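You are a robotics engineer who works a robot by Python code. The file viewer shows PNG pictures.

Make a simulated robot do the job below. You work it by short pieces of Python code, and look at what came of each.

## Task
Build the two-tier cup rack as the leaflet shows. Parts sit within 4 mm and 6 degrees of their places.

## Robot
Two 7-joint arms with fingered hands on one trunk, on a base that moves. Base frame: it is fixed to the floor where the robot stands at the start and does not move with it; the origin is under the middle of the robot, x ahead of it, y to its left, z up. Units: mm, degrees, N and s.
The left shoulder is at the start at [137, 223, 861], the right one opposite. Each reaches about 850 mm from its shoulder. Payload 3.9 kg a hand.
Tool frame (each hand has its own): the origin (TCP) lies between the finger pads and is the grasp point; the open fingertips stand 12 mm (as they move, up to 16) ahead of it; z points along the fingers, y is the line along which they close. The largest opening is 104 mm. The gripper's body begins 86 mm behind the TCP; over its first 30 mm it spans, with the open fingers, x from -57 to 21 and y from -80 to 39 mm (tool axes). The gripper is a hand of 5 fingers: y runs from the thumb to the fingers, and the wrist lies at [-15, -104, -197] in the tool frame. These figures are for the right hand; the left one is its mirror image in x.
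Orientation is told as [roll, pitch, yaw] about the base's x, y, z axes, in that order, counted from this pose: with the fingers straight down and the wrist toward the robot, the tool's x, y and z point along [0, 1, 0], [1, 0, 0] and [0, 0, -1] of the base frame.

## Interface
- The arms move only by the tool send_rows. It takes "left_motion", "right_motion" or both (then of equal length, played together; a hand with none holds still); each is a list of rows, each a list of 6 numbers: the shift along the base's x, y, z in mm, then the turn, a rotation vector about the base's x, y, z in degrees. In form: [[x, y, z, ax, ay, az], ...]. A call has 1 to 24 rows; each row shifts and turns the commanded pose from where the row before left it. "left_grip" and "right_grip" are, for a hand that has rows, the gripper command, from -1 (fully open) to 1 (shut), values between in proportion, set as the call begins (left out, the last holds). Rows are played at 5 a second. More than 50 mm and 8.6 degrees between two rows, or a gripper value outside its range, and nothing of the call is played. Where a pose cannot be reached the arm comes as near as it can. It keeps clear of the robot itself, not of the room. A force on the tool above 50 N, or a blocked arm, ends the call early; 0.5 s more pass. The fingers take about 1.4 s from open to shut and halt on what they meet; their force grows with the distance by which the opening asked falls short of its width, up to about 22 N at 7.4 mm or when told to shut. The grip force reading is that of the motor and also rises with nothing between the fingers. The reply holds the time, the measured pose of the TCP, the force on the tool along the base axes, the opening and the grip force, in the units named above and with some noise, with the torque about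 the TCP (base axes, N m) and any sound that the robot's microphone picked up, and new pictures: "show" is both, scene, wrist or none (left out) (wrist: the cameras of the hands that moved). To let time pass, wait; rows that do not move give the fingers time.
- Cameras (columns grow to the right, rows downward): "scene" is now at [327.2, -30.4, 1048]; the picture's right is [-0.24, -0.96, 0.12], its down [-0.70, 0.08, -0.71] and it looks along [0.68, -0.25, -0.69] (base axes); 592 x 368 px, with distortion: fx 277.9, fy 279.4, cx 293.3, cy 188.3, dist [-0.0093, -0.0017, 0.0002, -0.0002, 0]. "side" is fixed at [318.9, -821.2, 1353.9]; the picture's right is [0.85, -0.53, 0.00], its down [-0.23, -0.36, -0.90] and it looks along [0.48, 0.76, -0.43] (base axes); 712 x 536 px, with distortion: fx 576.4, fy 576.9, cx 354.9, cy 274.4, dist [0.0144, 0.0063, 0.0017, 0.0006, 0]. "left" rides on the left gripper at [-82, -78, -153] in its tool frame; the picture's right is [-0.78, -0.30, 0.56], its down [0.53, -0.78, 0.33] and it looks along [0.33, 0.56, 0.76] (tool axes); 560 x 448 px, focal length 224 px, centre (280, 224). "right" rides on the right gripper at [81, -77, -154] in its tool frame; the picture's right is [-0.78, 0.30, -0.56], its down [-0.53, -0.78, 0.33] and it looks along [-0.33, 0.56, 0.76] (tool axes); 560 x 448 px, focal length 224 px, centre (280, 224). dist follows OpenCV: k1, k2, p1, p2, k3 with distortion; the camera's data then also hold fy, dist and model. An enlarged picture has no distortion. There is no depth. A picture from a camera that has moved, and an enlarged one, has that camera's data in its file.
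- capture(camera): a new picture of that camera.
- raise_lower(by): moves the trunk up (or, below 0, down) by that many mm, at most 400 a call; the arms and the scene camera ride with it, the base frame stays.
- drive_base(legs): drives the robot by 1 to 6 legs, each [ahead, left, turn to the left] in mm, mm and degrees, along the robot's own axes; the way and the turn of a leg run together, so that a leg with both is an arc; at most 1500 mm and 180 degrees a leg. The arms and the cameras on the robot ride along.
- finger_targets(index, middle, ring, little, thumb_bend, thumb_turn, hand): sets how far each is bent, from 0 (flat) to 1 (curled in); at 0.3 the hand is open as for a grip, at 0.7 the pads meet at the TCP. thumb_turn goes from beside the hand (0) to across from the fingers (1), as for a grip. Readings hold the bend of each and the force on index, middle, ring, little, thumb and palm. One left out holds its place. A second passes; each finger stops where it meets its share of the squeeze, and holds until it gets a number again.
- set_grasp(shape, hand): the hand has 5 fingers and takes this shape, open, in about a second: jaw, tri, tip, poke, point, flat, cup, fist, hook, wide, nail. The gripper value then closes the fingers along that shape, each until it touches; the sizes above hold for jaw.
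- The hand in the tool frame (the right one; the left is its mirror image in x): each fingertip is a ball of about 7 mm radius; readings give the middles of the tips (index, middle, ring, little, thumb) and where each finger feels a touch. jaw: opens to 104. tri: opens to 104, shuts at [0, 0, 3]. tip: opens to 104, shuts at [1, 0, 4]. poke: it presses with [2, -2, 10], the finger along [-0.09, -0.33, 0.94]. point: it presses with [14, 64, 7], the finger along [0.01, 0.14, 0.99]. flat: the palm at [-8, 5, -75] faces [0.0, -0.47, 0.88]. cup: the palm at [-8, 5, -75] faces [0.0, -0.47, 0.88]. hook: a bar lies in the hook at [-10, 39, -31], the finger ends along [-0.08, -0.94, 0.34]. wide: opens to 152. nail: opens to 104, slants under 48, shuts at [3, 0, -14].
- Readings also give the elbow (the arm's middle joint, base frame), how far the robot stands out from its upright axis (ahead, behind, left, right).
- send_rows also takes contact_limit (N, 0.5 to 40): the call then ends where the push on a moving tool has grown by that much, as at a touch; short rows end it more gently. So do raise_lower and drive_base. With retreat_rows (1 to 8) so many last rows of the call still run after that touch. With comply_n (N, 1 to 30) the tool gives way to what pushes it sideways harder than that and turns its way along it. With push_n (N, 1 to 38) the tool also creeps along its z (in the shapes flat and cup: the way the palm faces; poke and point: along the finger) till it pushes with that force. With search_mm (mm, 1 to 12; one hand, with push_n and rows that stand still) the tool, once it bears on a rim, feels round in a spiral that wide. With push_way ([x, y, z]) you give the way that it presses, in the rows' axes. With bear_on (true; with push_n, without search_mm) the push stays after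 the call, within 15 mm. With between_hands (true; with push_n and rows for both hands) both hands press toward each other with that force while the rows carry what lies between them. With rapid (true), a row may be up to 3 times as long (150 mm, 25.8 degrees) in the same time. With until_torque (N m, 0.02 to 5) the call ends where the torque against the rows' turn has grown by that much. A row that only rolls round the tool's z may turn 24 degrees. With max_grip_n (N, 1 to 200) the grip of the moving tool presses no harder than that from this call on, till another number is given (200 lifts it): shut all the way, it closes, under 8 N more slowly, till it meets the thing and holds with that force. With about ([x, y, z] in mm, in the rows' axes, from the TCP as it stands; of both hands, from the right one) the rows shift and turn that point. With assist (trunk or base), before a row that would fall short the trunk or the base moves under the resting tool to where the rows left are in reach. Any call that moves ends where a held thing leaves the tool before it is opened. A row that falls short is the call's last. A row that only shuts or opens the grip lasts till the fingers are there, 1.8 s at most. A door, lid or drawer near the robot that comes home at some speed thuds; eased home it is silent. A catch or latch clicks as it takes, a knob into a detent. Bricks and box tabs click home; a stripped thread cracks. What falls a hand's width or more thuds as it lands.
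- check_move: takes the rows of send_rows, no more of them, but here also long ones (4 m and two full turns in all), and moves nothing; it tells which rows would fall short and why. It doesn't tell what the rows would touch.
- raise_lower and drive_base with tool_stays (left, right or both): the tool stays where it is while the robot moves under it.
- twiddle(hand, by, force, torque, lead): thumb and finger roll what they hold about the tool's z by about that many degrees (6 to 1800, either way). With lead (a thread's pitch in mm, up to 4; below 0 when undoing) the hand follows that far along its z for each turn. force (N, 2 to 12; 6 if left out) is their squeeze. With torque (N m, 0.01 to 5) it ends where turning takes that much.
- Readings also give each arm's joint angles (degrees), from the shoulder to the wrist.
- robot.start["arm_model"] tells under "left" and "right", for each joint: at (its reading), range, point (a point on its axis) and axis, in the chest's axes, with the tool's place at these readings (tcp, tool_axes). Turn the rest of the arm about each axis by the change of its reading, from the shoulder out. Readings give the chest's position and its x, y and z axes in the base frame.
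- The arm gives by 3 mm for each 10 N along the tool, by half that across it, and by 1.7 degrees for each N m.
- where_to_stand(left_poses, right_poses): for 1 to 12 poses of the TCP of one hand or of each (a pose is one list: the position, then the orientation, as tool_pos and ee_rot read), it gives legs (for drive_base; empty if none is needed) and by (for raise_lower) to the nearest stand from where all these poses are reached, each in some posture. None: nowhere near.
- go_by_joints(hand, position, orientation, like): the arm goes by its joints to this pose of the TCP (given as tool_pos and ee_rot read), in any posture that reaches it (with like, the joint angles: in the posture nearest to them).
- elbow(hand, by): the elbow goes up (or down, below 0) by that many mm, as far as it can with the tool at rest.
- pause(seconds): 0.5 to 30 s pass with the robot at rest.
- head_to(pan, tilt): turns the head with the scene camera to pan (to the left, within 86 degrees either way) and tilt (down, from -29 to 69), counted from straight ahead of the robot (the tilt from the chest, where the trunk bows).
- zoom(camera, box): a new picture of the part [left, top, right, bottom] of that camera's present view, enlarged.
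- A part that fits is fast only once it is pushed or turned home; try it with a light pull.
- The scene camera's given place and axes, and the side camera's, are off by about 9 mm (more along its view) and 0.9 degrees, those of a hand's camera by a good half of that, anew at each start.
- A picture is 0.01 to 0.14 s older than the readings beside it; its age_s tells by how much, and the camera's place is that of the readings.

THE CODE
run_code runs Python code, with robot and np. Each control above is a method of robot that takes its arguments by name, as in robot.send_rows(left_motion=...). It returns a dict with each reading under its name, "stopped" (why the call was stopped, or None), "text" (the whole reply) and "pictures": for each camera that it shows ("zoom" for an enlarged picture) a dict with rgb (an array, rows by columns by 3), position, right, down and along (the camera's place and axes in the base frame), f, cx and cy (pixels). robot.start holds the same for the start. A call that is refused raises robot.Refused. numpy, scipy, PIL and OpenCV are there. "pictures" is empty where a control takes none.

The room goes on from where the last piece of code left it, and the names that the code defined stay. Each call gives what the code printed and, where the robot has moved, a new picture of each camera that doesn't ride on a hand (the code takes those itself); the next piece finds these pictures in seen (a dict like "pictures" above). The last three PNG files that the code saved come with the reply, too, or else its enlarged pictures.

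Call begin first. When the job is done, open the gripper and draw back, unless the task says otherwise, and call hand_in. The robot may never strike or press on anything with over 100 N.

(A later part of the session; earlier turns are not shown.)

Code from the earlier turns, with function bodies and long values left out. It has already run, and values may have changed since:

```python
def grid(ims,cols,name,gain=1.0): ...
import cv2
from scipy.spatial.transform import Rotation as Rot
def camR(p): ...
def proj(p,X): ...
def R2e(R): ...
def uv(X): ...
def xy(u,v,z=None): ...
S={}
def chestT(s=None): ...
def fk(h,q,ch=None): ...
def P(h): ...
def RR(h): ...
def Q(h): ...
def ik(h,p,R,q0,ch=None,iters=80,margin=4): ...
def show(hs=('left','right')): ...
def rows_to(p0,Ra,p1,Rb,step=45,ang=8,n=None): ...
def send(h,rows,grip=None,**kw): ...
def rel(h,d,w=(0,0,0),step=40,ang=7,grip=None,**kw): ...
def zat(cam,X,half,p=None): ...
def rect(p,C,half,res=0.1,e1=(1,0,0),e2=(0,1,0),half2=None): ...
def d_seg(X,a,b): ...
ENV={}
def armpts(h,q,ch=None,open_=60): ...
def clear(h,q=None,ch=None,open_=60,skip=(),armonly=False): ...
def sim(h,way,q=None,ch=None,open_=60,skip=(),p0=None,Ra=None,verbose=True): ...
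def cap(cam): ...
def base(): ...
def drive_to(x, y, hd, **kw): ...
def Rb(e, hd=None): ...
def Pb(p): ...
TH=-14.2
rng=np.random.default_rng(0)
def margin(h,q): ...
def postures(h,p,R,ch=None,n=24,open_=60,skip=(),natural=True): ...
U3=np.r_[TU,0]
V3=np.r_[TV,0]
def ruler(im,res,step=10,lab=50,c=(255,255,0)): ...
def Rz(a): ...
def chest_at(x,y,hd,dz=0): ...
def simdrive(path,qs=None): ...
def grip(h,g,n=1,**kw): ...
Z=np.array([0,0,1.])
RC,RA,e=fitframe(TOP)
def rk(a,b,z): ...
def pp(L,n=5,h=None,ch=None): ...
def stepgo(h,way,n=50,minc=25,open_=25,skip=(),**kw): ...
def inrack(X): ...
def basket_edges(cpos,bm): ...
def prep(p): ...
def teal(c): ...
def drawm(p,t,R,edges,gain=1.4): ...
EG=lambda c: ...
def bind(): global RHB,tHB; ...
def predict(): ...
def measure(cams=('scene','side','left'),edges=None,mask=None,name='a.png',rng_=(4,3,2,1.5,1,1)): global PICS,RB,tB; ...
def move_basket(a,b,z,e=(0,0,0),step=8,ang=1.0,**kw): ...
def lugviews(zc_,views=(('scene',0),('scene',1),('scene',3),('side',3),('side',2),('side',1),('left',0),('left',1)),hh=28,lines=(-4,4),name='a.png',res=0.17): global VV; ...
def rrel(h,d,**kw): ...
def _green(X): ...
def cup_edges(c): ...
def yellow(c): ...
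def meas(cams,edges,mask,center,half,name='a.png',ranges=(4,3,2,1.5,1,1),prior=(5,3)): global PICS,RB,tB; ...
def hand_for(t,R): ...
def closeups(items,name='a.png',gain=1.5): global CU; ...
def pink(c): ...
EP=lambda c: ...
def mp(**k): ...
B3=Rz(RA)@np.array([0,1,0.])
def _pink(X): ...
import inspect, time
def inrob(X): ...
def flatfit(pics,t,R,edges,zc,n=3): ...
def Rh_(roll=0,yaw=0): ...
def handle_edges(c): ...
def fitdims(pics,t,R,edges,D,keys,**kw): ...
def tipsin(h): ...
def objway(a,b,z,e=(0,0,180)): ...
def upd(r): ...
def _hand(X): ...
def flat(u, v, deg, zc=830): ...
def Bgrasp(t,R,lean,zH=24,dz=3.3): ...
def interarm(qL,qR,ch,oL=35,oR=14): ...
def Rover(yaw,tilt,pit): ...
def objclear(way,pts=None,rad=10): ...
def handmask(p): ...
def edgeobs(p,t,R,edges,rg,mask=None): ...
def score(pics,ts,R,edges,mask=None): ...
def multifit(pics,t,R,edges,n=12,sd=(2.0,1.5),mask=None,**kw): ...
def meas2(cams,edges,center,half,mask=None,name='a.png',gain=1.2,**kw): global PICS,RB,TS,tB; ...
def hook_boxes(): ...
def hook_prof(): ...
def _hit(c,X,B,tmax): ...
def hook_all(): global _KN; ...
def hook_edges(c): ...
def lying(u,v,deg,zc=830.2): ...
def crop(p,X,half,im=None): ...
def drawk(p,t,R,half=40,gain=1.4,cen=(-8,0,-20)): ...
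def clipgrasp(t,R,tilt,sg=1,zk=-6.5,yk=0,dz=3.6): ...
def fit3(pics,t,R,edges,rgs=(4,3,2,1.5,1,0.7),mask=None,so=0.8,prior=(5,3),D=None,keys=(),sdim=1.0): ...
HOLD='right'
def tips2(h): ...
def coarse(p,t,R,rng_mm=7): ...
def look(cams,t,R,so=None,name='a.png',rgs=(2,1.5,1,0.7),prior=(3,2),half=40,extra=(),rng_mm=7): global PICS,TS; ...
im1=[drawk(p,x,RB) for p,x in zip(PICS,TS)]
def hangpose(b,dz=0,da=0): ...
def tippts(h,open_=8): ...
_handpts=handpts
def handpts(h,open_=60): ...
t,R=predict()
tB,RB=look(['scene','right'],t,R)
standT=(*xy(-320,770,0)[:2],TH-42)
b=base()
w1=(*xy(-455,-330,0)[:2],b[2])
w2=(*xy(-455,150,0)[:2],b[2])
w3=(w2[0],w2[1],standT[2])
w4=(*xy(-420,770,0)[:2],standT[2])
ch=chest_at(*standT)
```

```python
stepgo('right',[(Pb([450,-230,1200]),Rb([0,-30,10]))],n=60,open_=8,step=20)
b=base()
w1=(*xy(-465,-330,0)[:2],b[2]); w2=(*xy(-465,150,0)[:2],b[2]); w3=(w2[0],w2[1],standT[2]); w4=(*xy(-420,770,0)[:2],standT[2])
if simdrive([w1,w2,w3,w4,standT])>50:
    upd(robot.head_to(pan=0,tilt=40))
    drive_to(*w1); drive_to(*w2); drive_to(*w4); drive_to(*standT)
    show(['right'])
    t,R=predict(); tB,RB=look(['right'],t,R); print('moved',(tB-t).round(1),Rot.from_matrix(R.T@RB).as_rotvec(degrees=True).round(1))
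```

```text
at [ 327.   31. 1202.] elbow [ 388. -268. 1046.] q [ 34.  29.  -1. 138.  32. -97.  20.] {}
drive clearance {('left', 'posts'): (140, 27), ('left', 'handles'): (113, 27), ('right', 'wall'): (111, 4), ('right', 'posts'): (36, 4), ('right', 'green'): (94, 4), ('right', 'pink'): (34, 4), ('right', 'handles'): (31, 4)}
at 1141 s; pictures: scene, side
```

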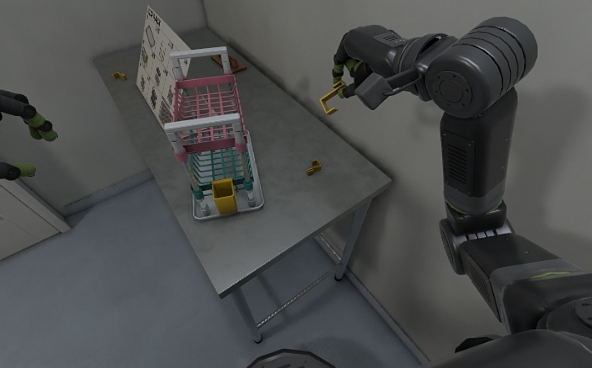

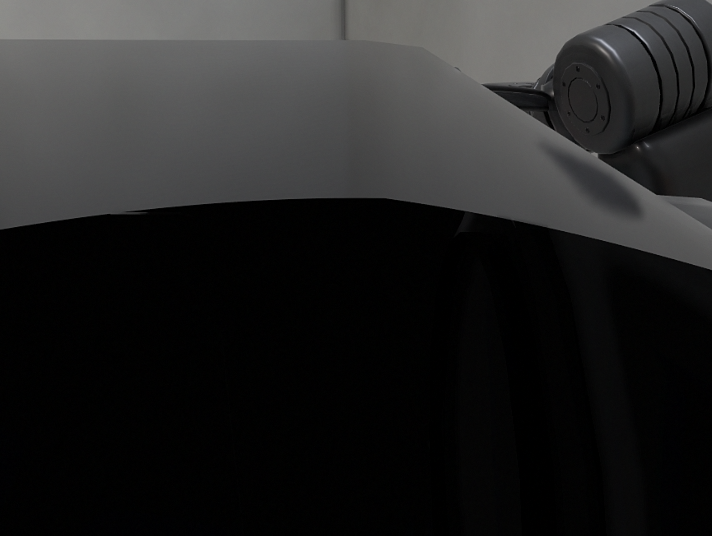

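```python
w1=(*xy(-465,-330,0)[:2],b[2]); w2=(*xy(-465,-80,0)[:2],b[2]); w3=(w2[0],w2[1],standT[2]); w4=(*xy(-420,770,0)[:2],standT[2])
if simdrive([w1,w2,w3,w4,standT])>50:
    upd(robot.head_to(pan=0,tilt=40))
    drive_to(*w1); drive_to(*w2); drive_to(*w4); drive_to(*standT)
    show(['right'])
    t,R=predict(); tB,RB=look(['right'],t,R); print('moved',(tB-t).round(1),Rot.from_matrix(R.T@RB).as_rotvec(degrees=True).round(1))
```

```text
drive clearance {('left', 'posts'): (98, 4), ('left', 'pink'): (120, 4), ('left', 'handles'): (69, 4), ('right', 'wall'): (111, 4), ('right', 'posts'): (144, 23), ('right', 'handles'): (112, 23)}
base [-161.3 -591.7   57.2] uv [-473.59 -326.86] out [472.0, 306.0, 610.0, 453.0]
base [ -97.4 -359.    57.6] uv [-468.72  -85.6 ] out [474.0, 305.0, 610.0, 454.0]
base [148.5 481.6 -55.7] uv [-436.54  789.64] out [472.0, 306.0, 610.0, 454.0]
base [256.7 428.6 -56.2] uv [-318.65  764.8 ] out [475.0, 305.0, 611.0, 453.0]
right [ 320.7  -74.7 1200.1] [0.2, -30.2, -46.4] F [0.4, -0.6, -0.7] M [0.02, 0.01, -0.03] w 7.0 gf 4.5 ff [3.4, 0.0, 0.0, 0.0, 3.4, 0.1] q [34.4, 29.2, -1.2, 137.7, 32.4, -96.5, 19.8]
  fit n [107] median 0.07 offs [[-0.0, 0.0]] 
moved [-0.7 -0.5 -2.1] [-0.4 -0.5  0.2]
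at 1160 s; pictures: scene, side, a.png
```

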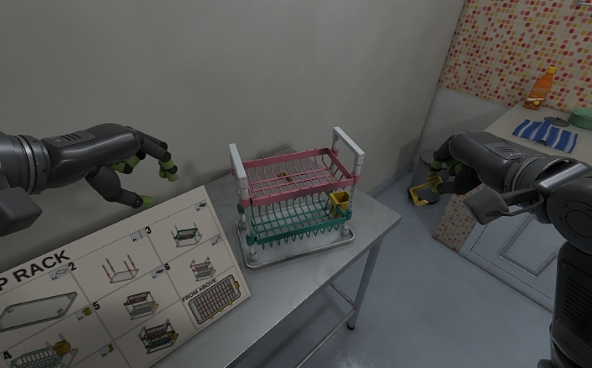

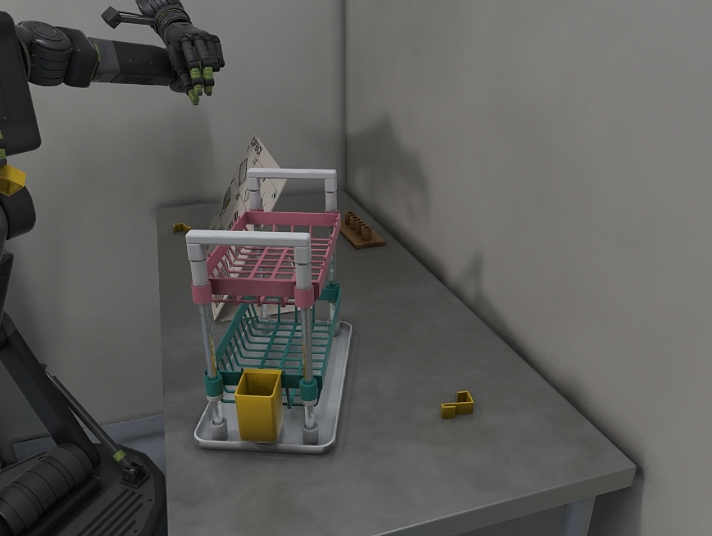

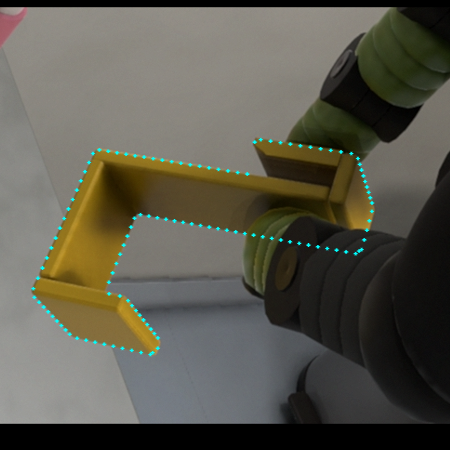

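```python
bind()
upd(robot.head_to(pan=5,tilt=42))
ps=cap('scene')
ims=[]
for b_ in(75,0,-75):
    z=zat('scene',rk(-77.8,b_,1052),30,ps); ims.append(ruler(rect(z,rk(-77.8,b_,1056.5),28,0.1,-B3,-Z,26),0.1,2,10))
grid(ims,3,'a.png',1.6)
# leaflet
Ld=np.array([156,0,265.]); Ld/=np.linalg.norm(Ld); Lw=Ld[0]*U3+Ld[2]*Z
o=xy(94,0,822)
ims=[]
for v_,s_ in((610,60),(745,60)):
    C=xy(94,v_,822)+s_*Lw; z=zat('scene',C,75,ps); ims.append(rect(z,C,75,0.17,-V3,-Lw,55))
grid(ims,2,'b.png',1.7)
```

```text
at 1161 s; pictures: scene, side, a.png, b.png
```

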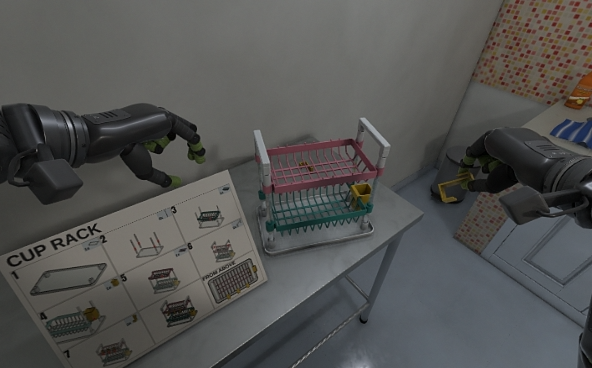

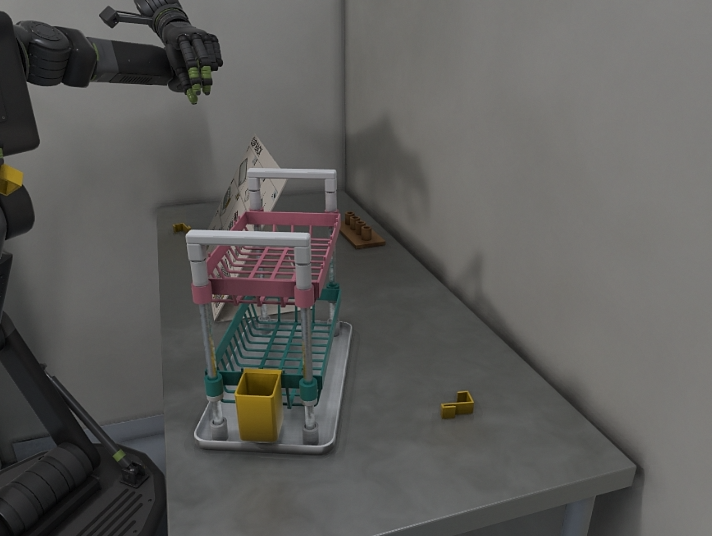

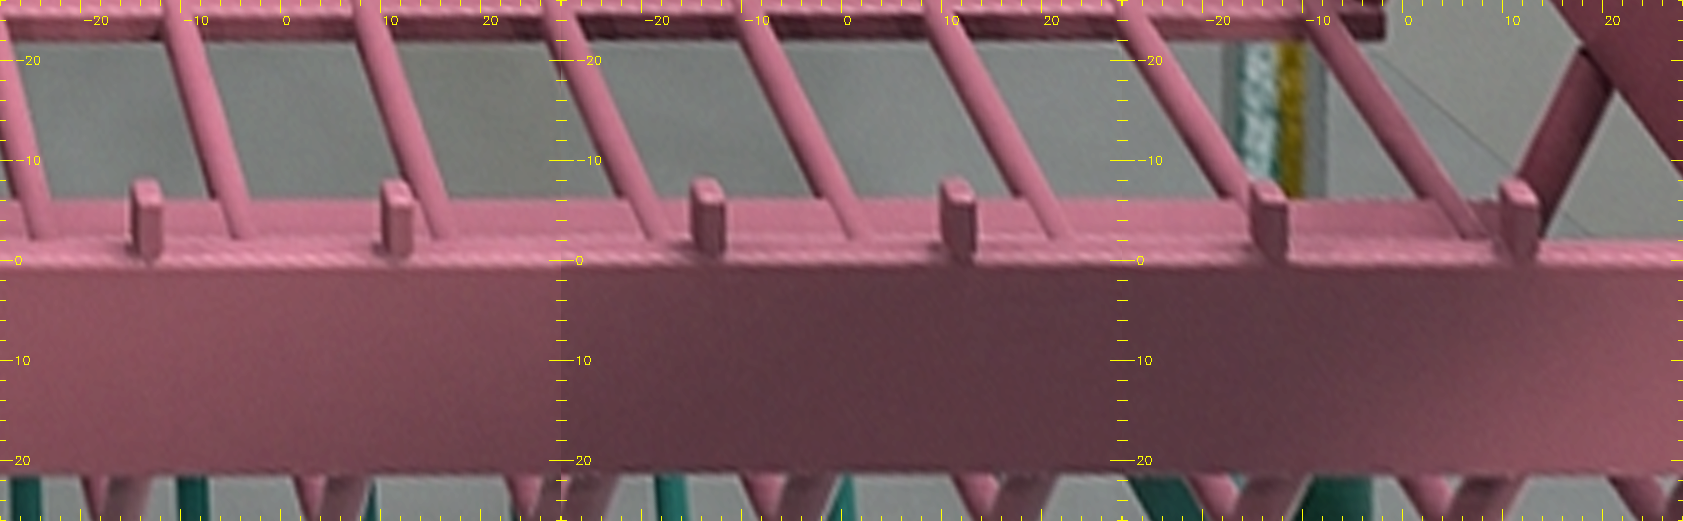

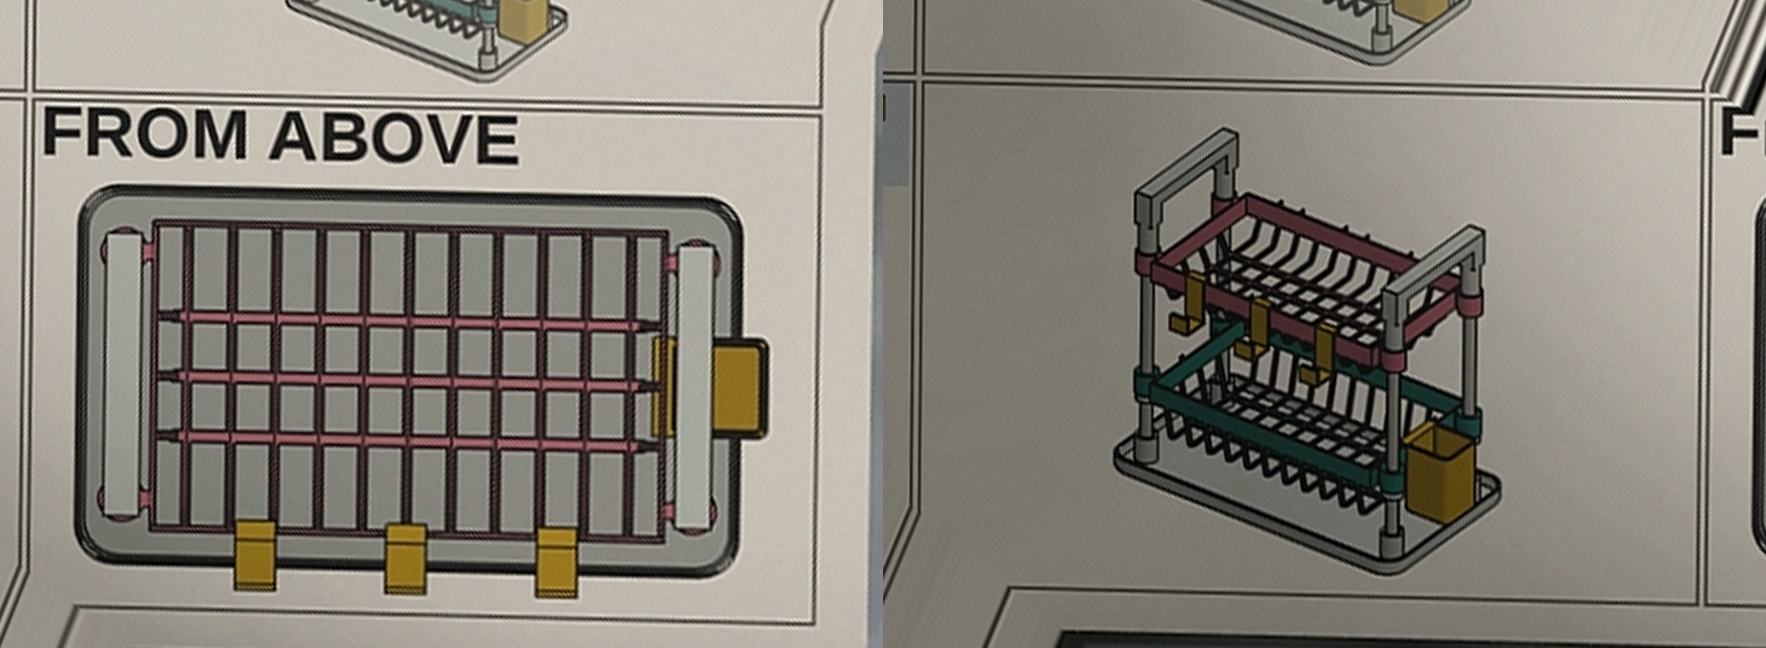

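```python
stepgo('left',[(Pb([340,300,1230]),Rb([0,-25,-20]))],n=100,open_=30)
BP=[75.6,0.5,-74.5]; b_=BP[2]
way=[hangpose(b_,90,-60),hangpose(b_,50,-15)]
q,e,w=sim('right',way+[hangpose(b_,0)],open_=8); print(interarm(Q('left'),q,None))
stepgo('right',way,n=60,open_=8,step=20,ang=5,minc=15)
t,R=predict(); tB,RB=look(['scene','right'],t,R,name=None); bind()
def krep(): print('hook: da,b,dz',(inrack(tB)-[-76.3,0,1056.5]).round(1),'rot',Rot.from_matrix(Rz(-RA)@RB).as_rotvec(degrees=True).round(1))
krep(); print(tips2('right'))
grid([drawk(p,x,RB) for p,x in zip(PICS,TS)]+[cap('right')['rgb']],3,'a.png')
```

```text
at [ 135.  761. 1228.] elbow [ -35. 1212. 1362.] q [ 53. 116. -38. 142.  88. -29.  28.] {'wallL': (38, 4)}
sim right err 0.0 q [ 61.   6. -57.  76.  -1. -90.  12.] {'posts': (55, 23), 'pink': (-12, 23), 'handles': (52, 23)}
(254, (np.int64(23), np.int64(9)))
 at [  28.  302. 1146.] elbow [-268.  358. 1143.] q [  64.   11.  -52.   96.    3. -108.    6.] {'handles': (79, 23)}
 at [  67.  286. 1104.] elbow [-258.  373. 1135.] q [ 63.   7. -54.  84.   1. -98.   8.] {'posts': (62, 23), 'pink': (39, 23), 'handles': (55, 23)}
  fit n [0, 107] median 0.07 offs [[0.0, 0.0], [0.0, -0.0]] 
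hook: da,b,dz [-18.2 -73.5  51.8] rot [0.4 0.1 0. ]
[[ 9.2 -0.6 -7.3]
 [-9.4 -0.5 -7.7]]
at 1171 s; pictures: scene, side, a.png
```

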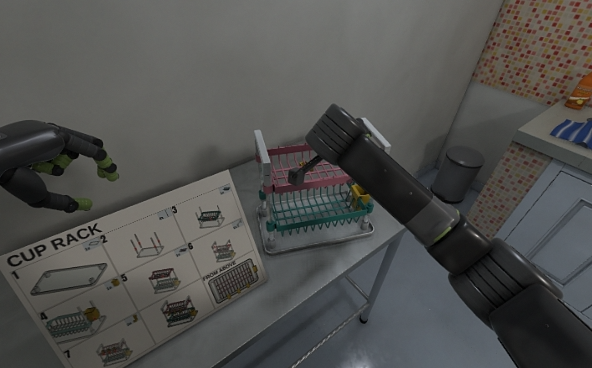

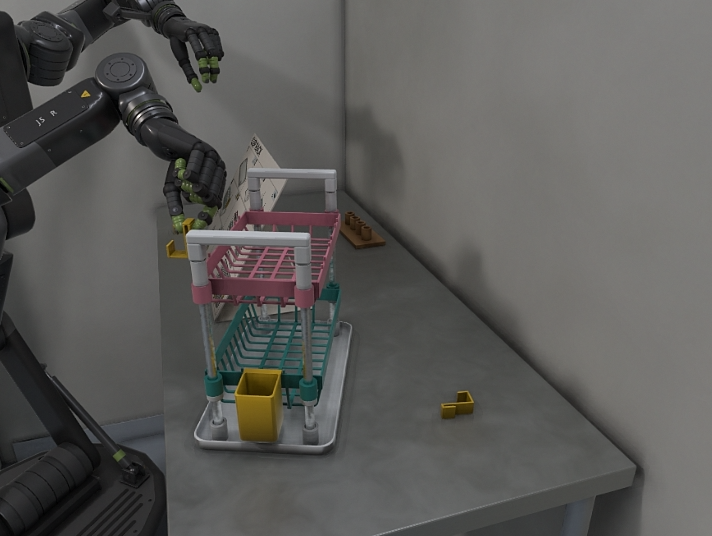

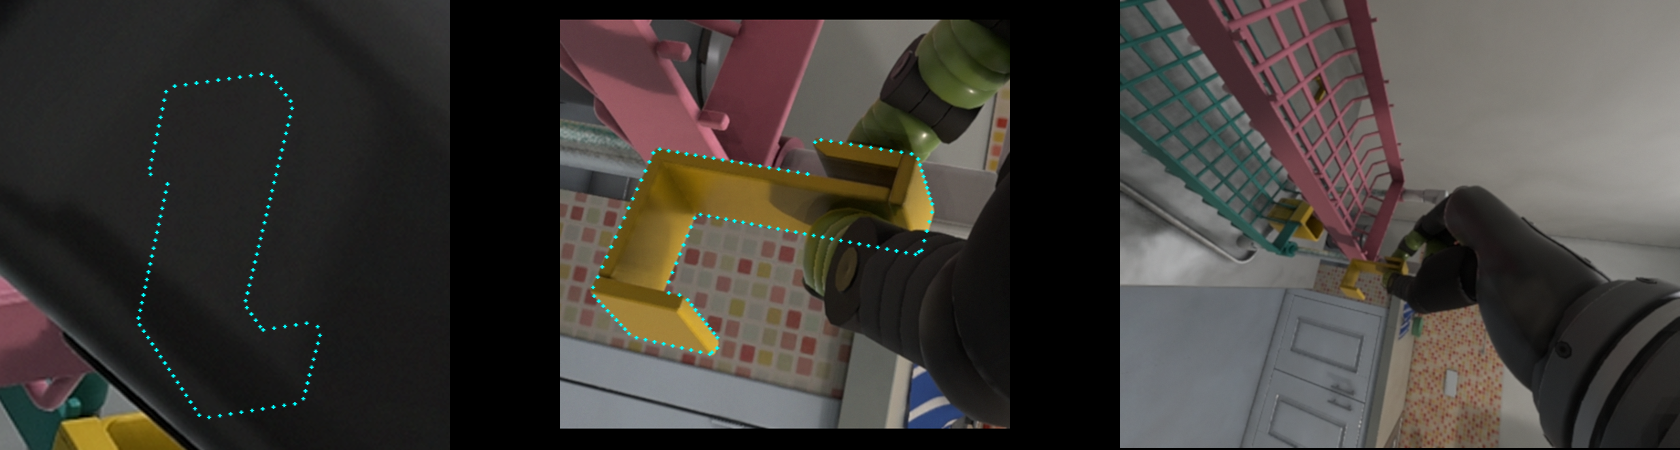

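```python
stepgo('left',[(Pb([420,270,1230]),Rb([0,-25,-25]))],n=100,open_=30)
ct,cR=chestT(); headl=cR.T@(cap('scene')['position']-ct); print(headl)
def los(h,q,ch,X,C=None):
    C=ch[0]+ch[1]@headl if C is None else C; A,r=armpts(h,q,ch,8); keep=np.linalg.norm(A-X,axis=1)>70
    return round(float((d_seg(A[keep],C,X)-r[keep]).min()))
out=[]
for (u,v) in [(-320,500),(-320,580),(-320,660),(-320,740),(-380,600)]:
  for hd_ in (-15,-30,-45):
    for dz in (0,-120):
        g=(*xy(u,v,0)[:2],TH+hd_); ch=chest_at(*g,dz)
        row=[]
        for b_ in(-74.5,0.5):
            p_,R_=hangpose(b_,10); best=None
            for q0 in ([106,13,-122,101,57,-97,77],[84,16,-95,88,29,-97,46],[60,5,-53,76,-5,-89,9],[30,-5,-25,90,-45,-100,-10]):
                q,e=ik('right',p_,R_,np.array(q0,float),ch,margin=3)
                if e<3e-3:
                    l=los('right',q,ch,rk(-78,b_,1050)); m=margin('right',q); s=min(l,2.5*m)
                    if best is None or s>best[0]: best=(round(s),l,round(m),q.round(0).tolist())
            row.append(best)
        if all(row): out.append((min(r_[0] for r_ in row),u,v,hd_,dz,row))
out.sort(key=lambda o:-o[0])
for o in out[:8]: print(o)
```

```text
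at [ 172.  685. 1232.] elbow [  88. 1131. 1247.] q [ 45.  82. -20. 130.  79. -55.  25.] {}
[118.45  11.33 203.  ]
(24, -380, 600, -15, -120, [(24, 24, 17, [118.0, 18.0, -117.0, 92.0, 66.0, -98.0, 60.0]), (26, 26, 15, [115.0, 6.0, -115.0, 80.0, 69.0, -100.0, 60.0])])
(19, -320, 580, -15, -120, [(19, 19, 10, [120.0, 21.0, -115.0, 106.0, 69.0, -105.0, 69.0]), (19, 28, 8, [117.0, 9.0, -112.0, 95.0, 72.0, -107.0, 69.0])])
(14, -320, 660, -15, -120, [(14, 14, 17, [123.0, 32.0, -121.0, 108.0, 64.0, -98.0, 62.0]), (21, 21, 13, [119.0, 20.0, -116.0, 100.0, 68.0, -102.0, 65.0])])
(13, -320, 660, -30, -120, [(13, 13, 24, [118.0, 14.0, -115.0, 94.0, 63.0, -91.0, 55.0]), (18, 18, 20, [116.0, 3.0, -112.0, 86.0, 66.0, -95.0, 57.0])])
(13, -320, 740, -30, -120, [(13, 13, 28, [118.0, 22.0, -119.0, 91.0, 60.0, -83.0, 48.0]), (16, 16, 27, [116.0, 12.0, -115.0, 86.0, 63.0, -88.0, 51.0])])
(12, -320, 740, -15, -120, [(12, 12, 21, [125.0, 41.0, -126.0, 105.0, 58.0, -91.0, 53.0]), (17, 17, 20, [121.0, 30.0, -121.0, 101.0, 63.0, -95.0, 58.0])])
(10, -320, 500, -15, -120, [(11, 25, 4, [118.0, 10.0, -110.0, 101.0, 74.0, -111.0, 74.0]), (10, 23, 4, [116.0, -3.0, -109.0, 87.0, 76.0, -111.0, 72.0])])
(10, -320, 580, -30, -120, [(14, 14, 17, [117.0, 5.0, -111.0, 93.0, 67.0, -98.0, 61.0]), (10, 10, 14, [115.0, -7.0, -108.0, 82.0, 69.0, -101.0, 61.0])])
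at 1172 s; pictures: scene, side
```

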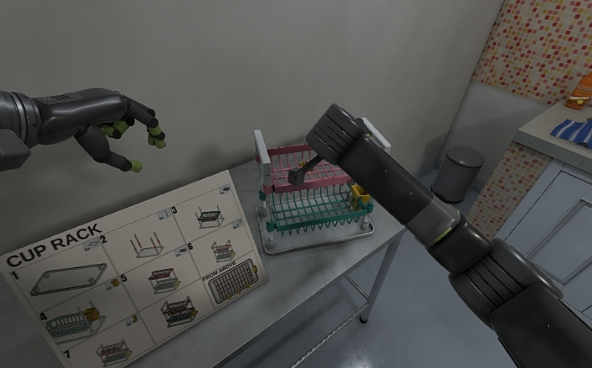

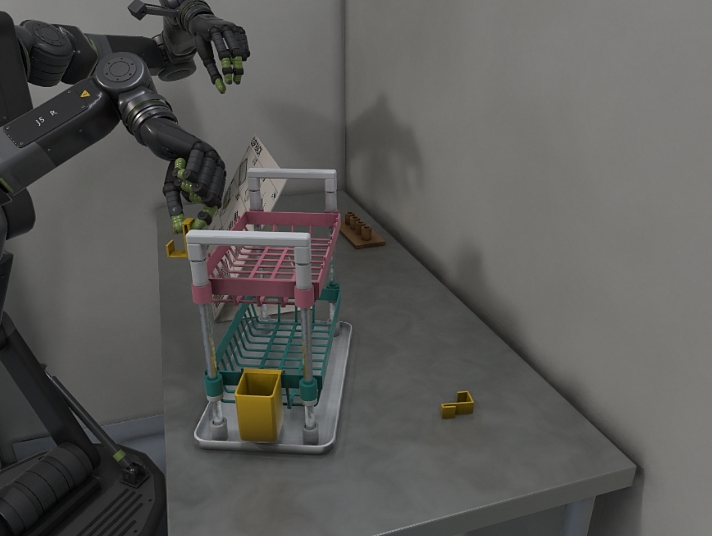

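```python
CAML=np.array([-82,-78,-153.]); CAX=np.array([[-0.78,-0.30,0.56],[0.53,-0.78,0.33],[0.33,0.56,0.76]])
def camsearch(h,targets,qothers,n=1500,box=((-380,220),(-100,350),(950,1350)),q0=None,ch=None):
    s=np.array([1,1,1.]) if h=='left' else np.array([-1,1,1.]); o='right' if h=='left' else 'left'
    q0=Q(h) if q0 is None else q0; ch=chestT() if ch is None else ch; out=[]; OT=[armpts(o,q,ch,8) for q in qothers]
    for k in range(n):
        q=q0+rng.normal(size=7)*np.array([25,25,25,30,40,30,40])
        if margin(h,q)<12 or q[1]>85: continue
        p,R=fk(h,q,ch)[:2]; C=p+R@(CAML*s); L=inrack(C)
        if not all(lo<x<hi for x,(lo,hi) in zip(L,box)): continue
        A,r=armpts(h,q,ch,30); ok=True; sc=[]
        for X,(B,rb) in zip(targets,OT):
            d=X-C; D=np.linalg.norm(d); v=(CAX*s)@(R.T@d); 
            if v[2]<0 or abs(v[0]/v[2])>0.9 or abs(v[1]/v[2])>0.7: ok=False;break
            keep=np.linalg.norm(B-X,axis=1)>50; l1=(d_seg(B[keep],C,X)-rb[keep]).min()
            kk=np.ones(len(A),bool); kk[10:12]=False; l2=(d_seg(A[kk],C,X)-r[kk]).min()
            ia=(np.linalg.norm(A[:,None]-B[None],axis=2)-r[:,None]-rb[None]).min()
            if l1<15 or l2<12 or ia<35: ok=False;break
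            sc.append(np.sqrt(1-(d@B3/D)**2)/D*300)
        if not ok: continue
        c=min(v[0] for v in clear(h,q,ch,30).values())
        if c>40: out.append((round(min(sc),2),c,q.round(0),p,R,L.round(0)))
    out.sort(key=lambda o:-o[0]); return out
qs=[ik('right',*hangpose(b_,dz),Q('right'))[0] for b_,dz in((-74.5,30),(-74.5,0))]
res=camsearch('left',[rk(-77,-74.5,1060)]*2,qs,n=30000)
for o in res[:10]: print(o[0],o[1],o[2],'cam',o[5],'tcp',inrack(o[3]).round(0),np.round(R2e(Rz(-RA)@o[4])))
```

```text
0.55 73 [ 24.  33. -41. 130.  17. -70.  18.] cam [-365.  197. 1098.] tcp [-209.  159.  996.] [ 12. -18. -58.]
0.49 53 [ 16.  38. -32. 131.  -8. -56.  30.] cam [-315.  225. 1095.] tcp [-129.  218. 1059.] [ 23. -39. -48.]
0.43 48 [ 18.  43. -40. 112.  48. -27.  -8.] cam [-316.  257. 1022.] tcp [-178.  157.  938.] [  5. -31. -69.]
0.37 98 [ 19.  47. -31. 132.  51. -68. -21.] cam [-369.  319. 1091.] tcp [-243.  235.  977.] [ 18.  -4. -89.]
0.36 44 [ 23.  58. -47. 121.  34. -25.   4.] cam [-325.  307. 1039.] tcp [-173.  217.  969.] [ 19. -27. -77.]
0.32 49 [ 38.  63. -55. 126.  12. -26.   3.] cam [-287.  316. 1060.] tcp [-125.  216. 1066.] [ 55. -20. -97.]
0.3 49 [-15.  35. -22. 111. 131. -11. -14.] cam [-309.  349. 1036.] tcp [-255.  192.  943.] [-88.   5.  -6.]
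0.2 50 [  1.  25. -17. 107.  76. -46.  83.] cam [-176.  295. 1054.] tcp [-226.  132.  970.] [-105.   49.  -25.]
at 1172 s; pictures: none, as the robot has not moved
```

```python
def camposes(h,Cs,X,qothers,n=150,q0=None,ch=None,minia=35):
    s=np.array([1,1,1.]) if h=='left' else np.array([-1,1,1.]); o='right' if h=='left' else 'left'
    q0=Q(h) if q0 is None else q0; ch=chestT() if ch is None else ch; out=[]; OT=[armpts(o,q,ch,8) for q in qothers]
    for C in Cs:
        d=X-C; D=np.linalg.norm(d); d=d/D; best=None
        if min((d_seg(B[np.linalg.norm(B-X,axis=1)>50],C,X)-rb[np.linalg.norm(B-X,axis=1)>50]).min() for B,rb in OT)<12: print(inrack(C).round(0),'blocked'); continue
        for k in range(n):
            v=np.array([rng.uniform(-0.85,0.85),rng.uniform(-0.65,0.65),1]); v=(CAX*s).T@v; v/=np.linalg.norm(v)
            R=Rot.from_rotvec(d*rng.uniform(0,2*np.pi)).as_matrix()@Rot.align_vectors([d],[v])[0].as_matrix(); p=C-R@(CAML*s)
            Hh,rh=handpts(h,30); Hh=Hh@R.T+p
            if min(f(Hh).min() for f in ENV.values())<50 or (d_seg(Hh[2:],C,X)-rh[2:]).min()<10: continue
            q,e=ik(h,p,R,q0,ch,iters=30,margin=5)
            if e>3e-3 or q[1]>85: continue
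            A,r=armpts(h,q,ch,30); ia=min((np.linalg.norm(A[:,None]-B[None],axis=2)-r[:,None]-rb[None]).min() for B,rb in OT)
            c=min(v_[0] for v_ in clear(h,q,ch,30).values()); sc=min(ia,c,2.5*margin(h,q))
            if best is None or sc>best[0]: best=(round(sc),round(ia),c,q.round(0),p,R)
        if best: print(inrack(C).round(0),best[:4],'tcp',inrack(best[4]).round(0),np.round(R2e(Rz(-RA)@best[5]))); out.append(best)
        else: print(inrack(C).round(0),'none')
    return out
t0=time.time()
Cs=[rk(-290,-20,1000),rk(-290,40,990),rk(-310,90,1030),rk(60,60,1230),rk(100,100,1200),rk(20,40,1280)]
res=camposes('left',Cs,rk(-77,-74.5,1060),qs,n=200); print(time.time()-t0)
```

```text
[-290.  -20. 1000.] (25, 75, 47, array([ 39., -13., -52.,  35.,  15.,  34.,  57.])) tcp [-185. -175.  967.] [-75. -43. -13.]
[-290.   40.  990.] (54, 73, 54, array([ 53.,   0., -91.,  45.,  42.,  47.,  50.])) tcp [-222. -137.  979.] [-64. -57. -37.]
[-310.   90. 1030.] (69, 90, 69, array([ 48.,  15., -88.,  73.,  54.,  27.,  54.])) tcp [-266.  -86.  972.] [-75. -32. -31.]
[  60.   60. 1230.] blocked
[ 100.  100. 1200.] blocked
[  20.   40. 1280.] blocked
2.316239356994629
at 1172 s; pictures: none, as the robot has not moved
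```

```python
def simia(h,way,open_=30,q=None,ch=None):
    o='right' if h=='left' else 'left'; q=Q(h) if q is None else q; p0,Ra=fk(h,q,ch)[:2]; ia=999; worst={}; em=0
    B,rb=armpts(o,Q(o),ch,8)
    for p1,R1 in way:
        w=Rot.from_matrix(R1@Ra.T).as_rotvec()
        for s in np.linspace(0,1,16)[1:]:
            q,e=ik(h,p0+(p1-p0)*s,Rot.from_rotvec(w*s).as_matrix()@Ra,q,ch,margin=1); em=max(em,e)
            A,r=armpts(h,q,ch,open_); ia=min(ia,(np.linalg.norm(A[:,None]-B[None],axis=2)-r[:,None]-rb[None]).min())
            for k,v in clear(h,q,ch,open_).items(): worst[k]=min(worst.get(k,999),v[0])
        p0,Ra=p1,R1
    print('err',round(em,3),'interarm',round(ia),'q',q.round(0),{k:v for k,v in worst.items() if v<100}); return em<0.01 and ia>30 and min(worst.values())>30
pV,RV=res[1][4],res[1][5]
wayV=[(rk(-250,200,1080),Rb([-45,-40,-30],RA)),(rk(-260,40,985),RV),(pV,RV)]
if simia('left',wayV):
    stepgo('left',wayV,n=60,open_=30,minc=30,step=25)
    t,R=predict(); tB,RB=look(['left','right'],t,R,name=None); krep()
    grid([drawk(p,x,RB) for p,x in zip(PICS,TS)]+[cap('left')['rgb']],3,'a.png')
```

```text
err 0.0 interarm 76 q [ 43.  -2. -66.  44.   8.  42.  64.] {'table': 54, 'leaflet': 37, 'posts': 88, 'green': 73, 'pink': 74}
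 at [  26.  598. 1082.] elbow [  42. 1120. 1106.] q [  1.  62. -27. 134.  12.  -8.  73.] {}
 at [-43. 450. 984.] elbow [  33.  940. 1006.] q [ 25.  28. -57.  87.   0.  35.  68.] {'table': (61, 9), 'leaflet': (37, 9)}
 at [-77. 276. 980.] elbow [ -18.  759. 1026.] q [ 40.  -1. -60.  48.  -1.  40.  67.] {'table': (58, 9), 'leaflet': (79, 9), 'green': (77, 9), 'pink': (76, 17)}
  fit n [78, 106] median 0.08 offs [[-1.9, -0.9], [-0.0, 0.1]] 
hook: da,b,dz [-18.1 -74.7  52. ] rot [ 0.4  0.8 -0.8]
at 1185 s; pictures: scene, side, a.png
```

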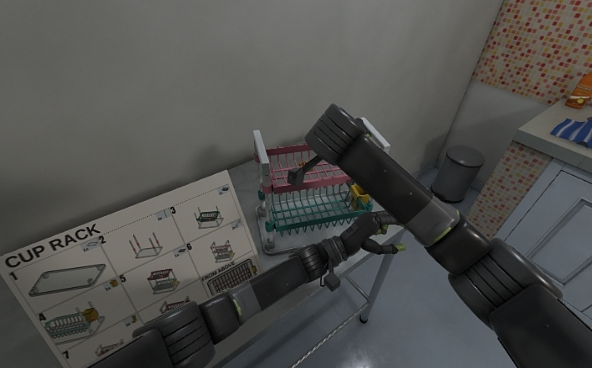

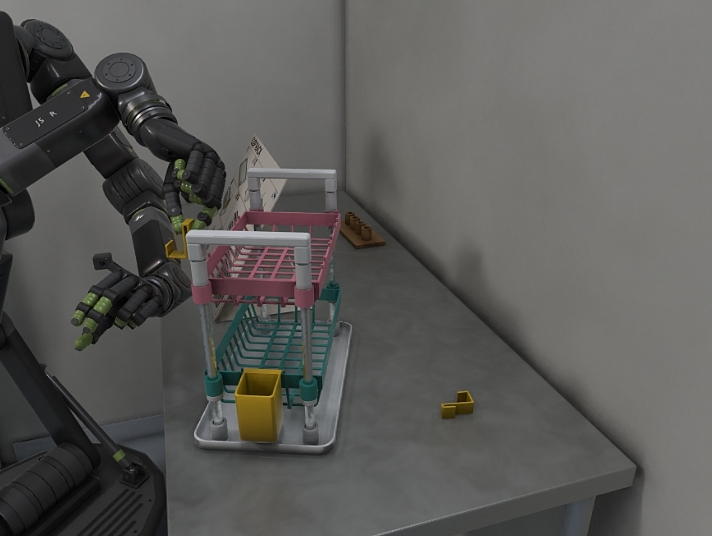

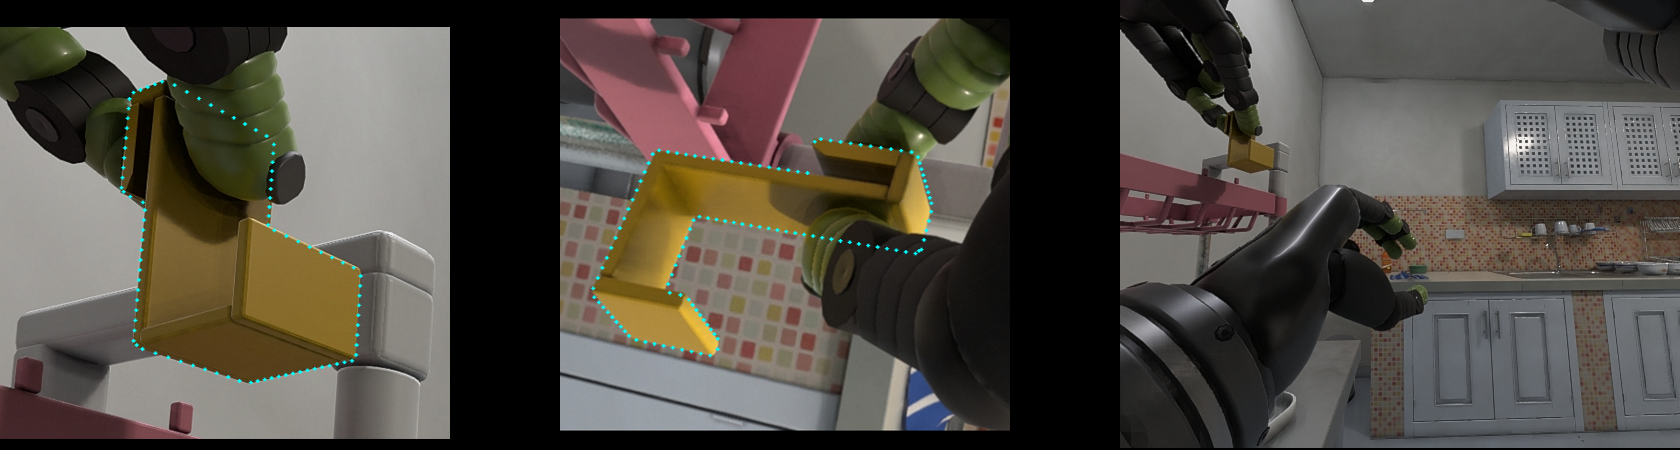

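```python
RD=dict(ao=-77.8,ai=-74.8,top=1056.5,bot=1035.5,ph=6.0,pw=1.4,pd=12.5)
def rim_model(bc):
    ao,ai,top,bot,ph,pw,pd=[RD[k] for k in('ao','ai','top','bot','ph','pw','pd')]
    B=[[[ao,-128,bot],[ai,128,top]]]+[[[ao,bc+s*pd-pw,top-1],[ai,bc+s*pd+pw,top+ph]] for s in(-1,1)]
    pts=[];tan=[]
    for a in(ao,ai):
        for z in((top,bot) if a==ao else (top,)):
            for b in np.linspace(bc-34,bc+34,24): pts.append([a,b,z]);tan.append([0,1,0])
    for s in(-1,1):
        for a in(ao,ai):
            for sb in(-1,1):
                for z in np.linspace(1.0,ph-0.8,7): pts.append([a,bc+s*pd+sb*pw,top+z]);tan.append([0,0,1])
            for e in(-0.5,0,0.5): pts.append([a,bc+s*pd+e,top+ph]);tan.append([0,1,0])
        for sb in(-1,1):
            for e in(-0.6,0,0.6): pts.append([(ao+ai)/2+e,bc+s*pd+sb*pw,top+ph]);tan.append([1,0,0])
    pts=np.array(pts,float);tan=np.array(tan,float);B=np.array(B,float); cache={}
    def edges(c):
        if 'k' not in cache:
            d=pts-c; n=np.cross(d,tan); n/=np.maximum(np.linalg.norm(n,axis=1),1e-9)[:,None]
            cache['k']=_hit(c,pts+0.4*n,B,9)^_hit(c,pts-0.4*n,B,9)
        return pts[cache['k']],tan[cache['k']]
    return edges
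def rimfix(p,bc,rg0=3.5):
    # shift the camera so that rim and pegs fit; multi-start over offsets
    ed=rim_model(bc); t0=np.r_[RC,0.]; R0=Rz(RA); E=camR(p)[:,:2]; best=None
    for o in [(0,0)]+[(x,y) for x in(-2,0,2) for y in(-2,0,2) if x or y]:
        o=np.array(o,float)
        for rg in(1.5,1.0,0.7,0.5):
            q,nn,sc,ok=edgeobs(p,t0+E@o,R0,ed,rg,pink); X=ed(R0.T@(p['position']-t0))[0]@R0.T+t0
            for it in range(3):
                q0=proj(p,X+E@o); J=np.stack([((proj(p,X+E@o+0.1*E[:,k])-q0)*nn).sum(1)/0.1/sc for k in range(2)],1); r=((q-q0)*nn).sum(1)/sc
                w=ok/(1+(r/(0.25*rg+0.1))**2)**2; o=o+np.linalg.solve(J.T@(J*w[:,None])+0.05*np.eye(2),J.T@(w*r))
        s=(ok*np.exp(-(r/0.35)**2)).sum()-0.3*o@o
        if best is None or s>best[0]: best=(s,o,len(X))
    p2={k:v for k,v in p.items()}; p2['position']=p['position']-E@best[1]; return p2,best,ed
def relook(cams,bc,half=42,name='a.png',prior=(3,1.5)):
    global tB,RB,PICS
    t,R=predict(); cen=(t+R@[-8,0,-20]+rk(-77,bc,1052))/2; PICS=[];EDS=[]
    for c in cams:
        p,best,ed=rimfix(zat(c,cen,half*1.2),bc); PICS.append(p); EDS.append(ed); print('  ',c,'rim offset',best[1].round(1),'score',int(best[0]),'of',best[2])
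    tB,RB,ts=fit3(PICS,t,R,hook_edges,rgs=(2,1.5,1,0.7,0.5),mask=yellow,so=0.25,prior=prior,o0=[coarse(p,t,R) for p in PICS]); bind(); krep()
    ims=[]
    for p,x,ed in zip(PICS,ts,EDS):
        q0=proj(p,cen)[0]; s=half*p['f']/((cen-p['position'])@camR(p)[:,2]); N=400
        im=cv2.warpAffine(np.clip(p['rgb'].astype(float)*1.25,0,255).astype(np.uint8),np.array([[N/s,0,N-q0[0]*N/s],[0,N/s,N-q0[1]*N/s]]),(2*N,2*N),flags=cv2.INTER_CUBIC)[60:-60]
        for X,col in((hook_edges(RB.T@(p['position']-x))[0]@RB.T+x,(0,255,255)),(ed(None)[0]@Rz(RA).T+np.r_[RC,0],(0,255,0))):
            for q in proj(p,X):
                q=(q-q0)*N/s+N-[0,60]; cv2.circle(im,(int(round(q[0]*8)),int(round(q[1]*8))),10,col,-1,cv2.LINE_AA,3)
        ims.append(im)
    if name: grid(ims,min(2,len(ims)),name)
def kmove(b,dz,da=0,step=4,**kw):
    r=send(HOLD,rows_to(P(HOLD),RR(HOLD),*hangpose(b,dz,da),step,1.0),**kw); upd(robot.pause(seconds=0.8)); return r
bind(); kmove(-74.5,40,-8); kmove(-74.5,28,-5)
relook(['left','right'],-74.5)
```

```text
left rim offset [-2.4 -1.3] score 15 of 63
   right rim offset [-1.   0.7] score 30 of 76
  fit n [84, 108] median 0.08 offs [[0.0, 0.0], [0.0, -0.0]] 
hook: da,b,dz [ -2.9 -74.5  26.9] rot [-0.2  0.2 -0. ]
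at 1190 s; pictures: scene, side, a.png
```

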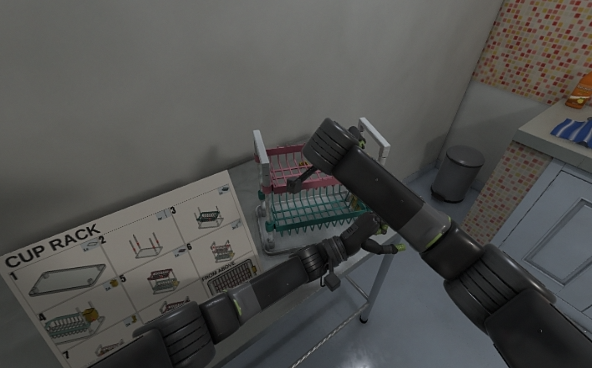

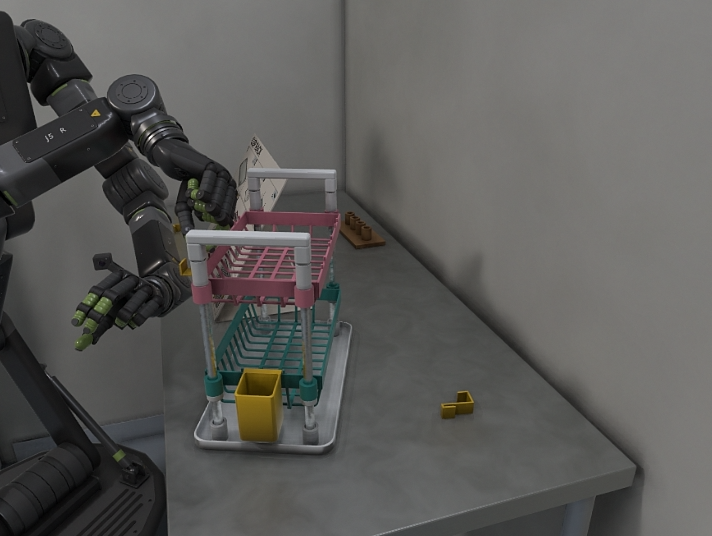

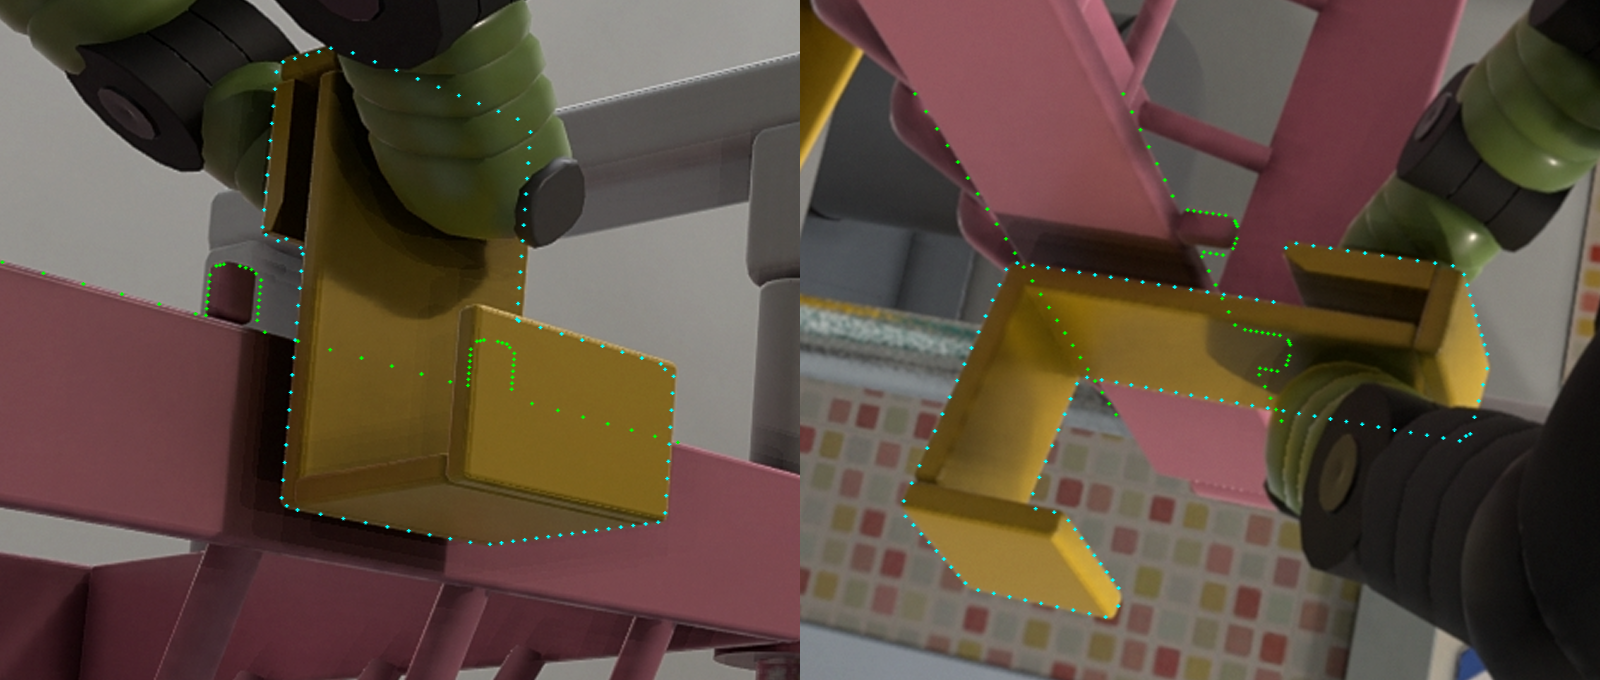

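```python
kmove(-74.5,24,-1.0,step=1.5,contact_limit=2); 
relook(['left','right'],-74.5,name=None)
kmove(-74.5,19,0,step=1.5,contact_limit=2); show(['right'])
relook(['left','right'],-74.5)
```

```text
left rim offset [-0.4 -0.7] score 12 of 63
   right rim offset [-2.2  0.3] score 27 of 76
  fit n [78, 107] median 0.14 offs [[-0.2, 0.1], [0.1, 0.2]] 
hook: da,b,dz [ -2.2 -73.8  23.3] rot [ 0.6 -0.6 -0.4]
right [ 526.  -143.2 1072. ] [-44.5, -1.9, -35.1] F [0.3, -0.1, 0.5] M [-0.01, -0.02, -0.03] w 8.4 gf 4.2 ff [3.0, 0.0, 0.0, 0.0, 3.1, 0.0] q [61.4, 6.6, -55.2, 79.1, -1.2, -91.6, 8.9]
   left rim offset [-2.4 -1.3] score 13 of 63
   right rim offset [-0.5  1. ] score 28 of 77
  fit n [79, 108] median 0.09 offs [[-0.0, 0.0], [0.0, 0.0]] 
hook: da,b,dz [  0.8 -76.2  20. ] rot [-0.4  0.5  0.2]
at 1193 s; pictures: scene, side, a.png
```

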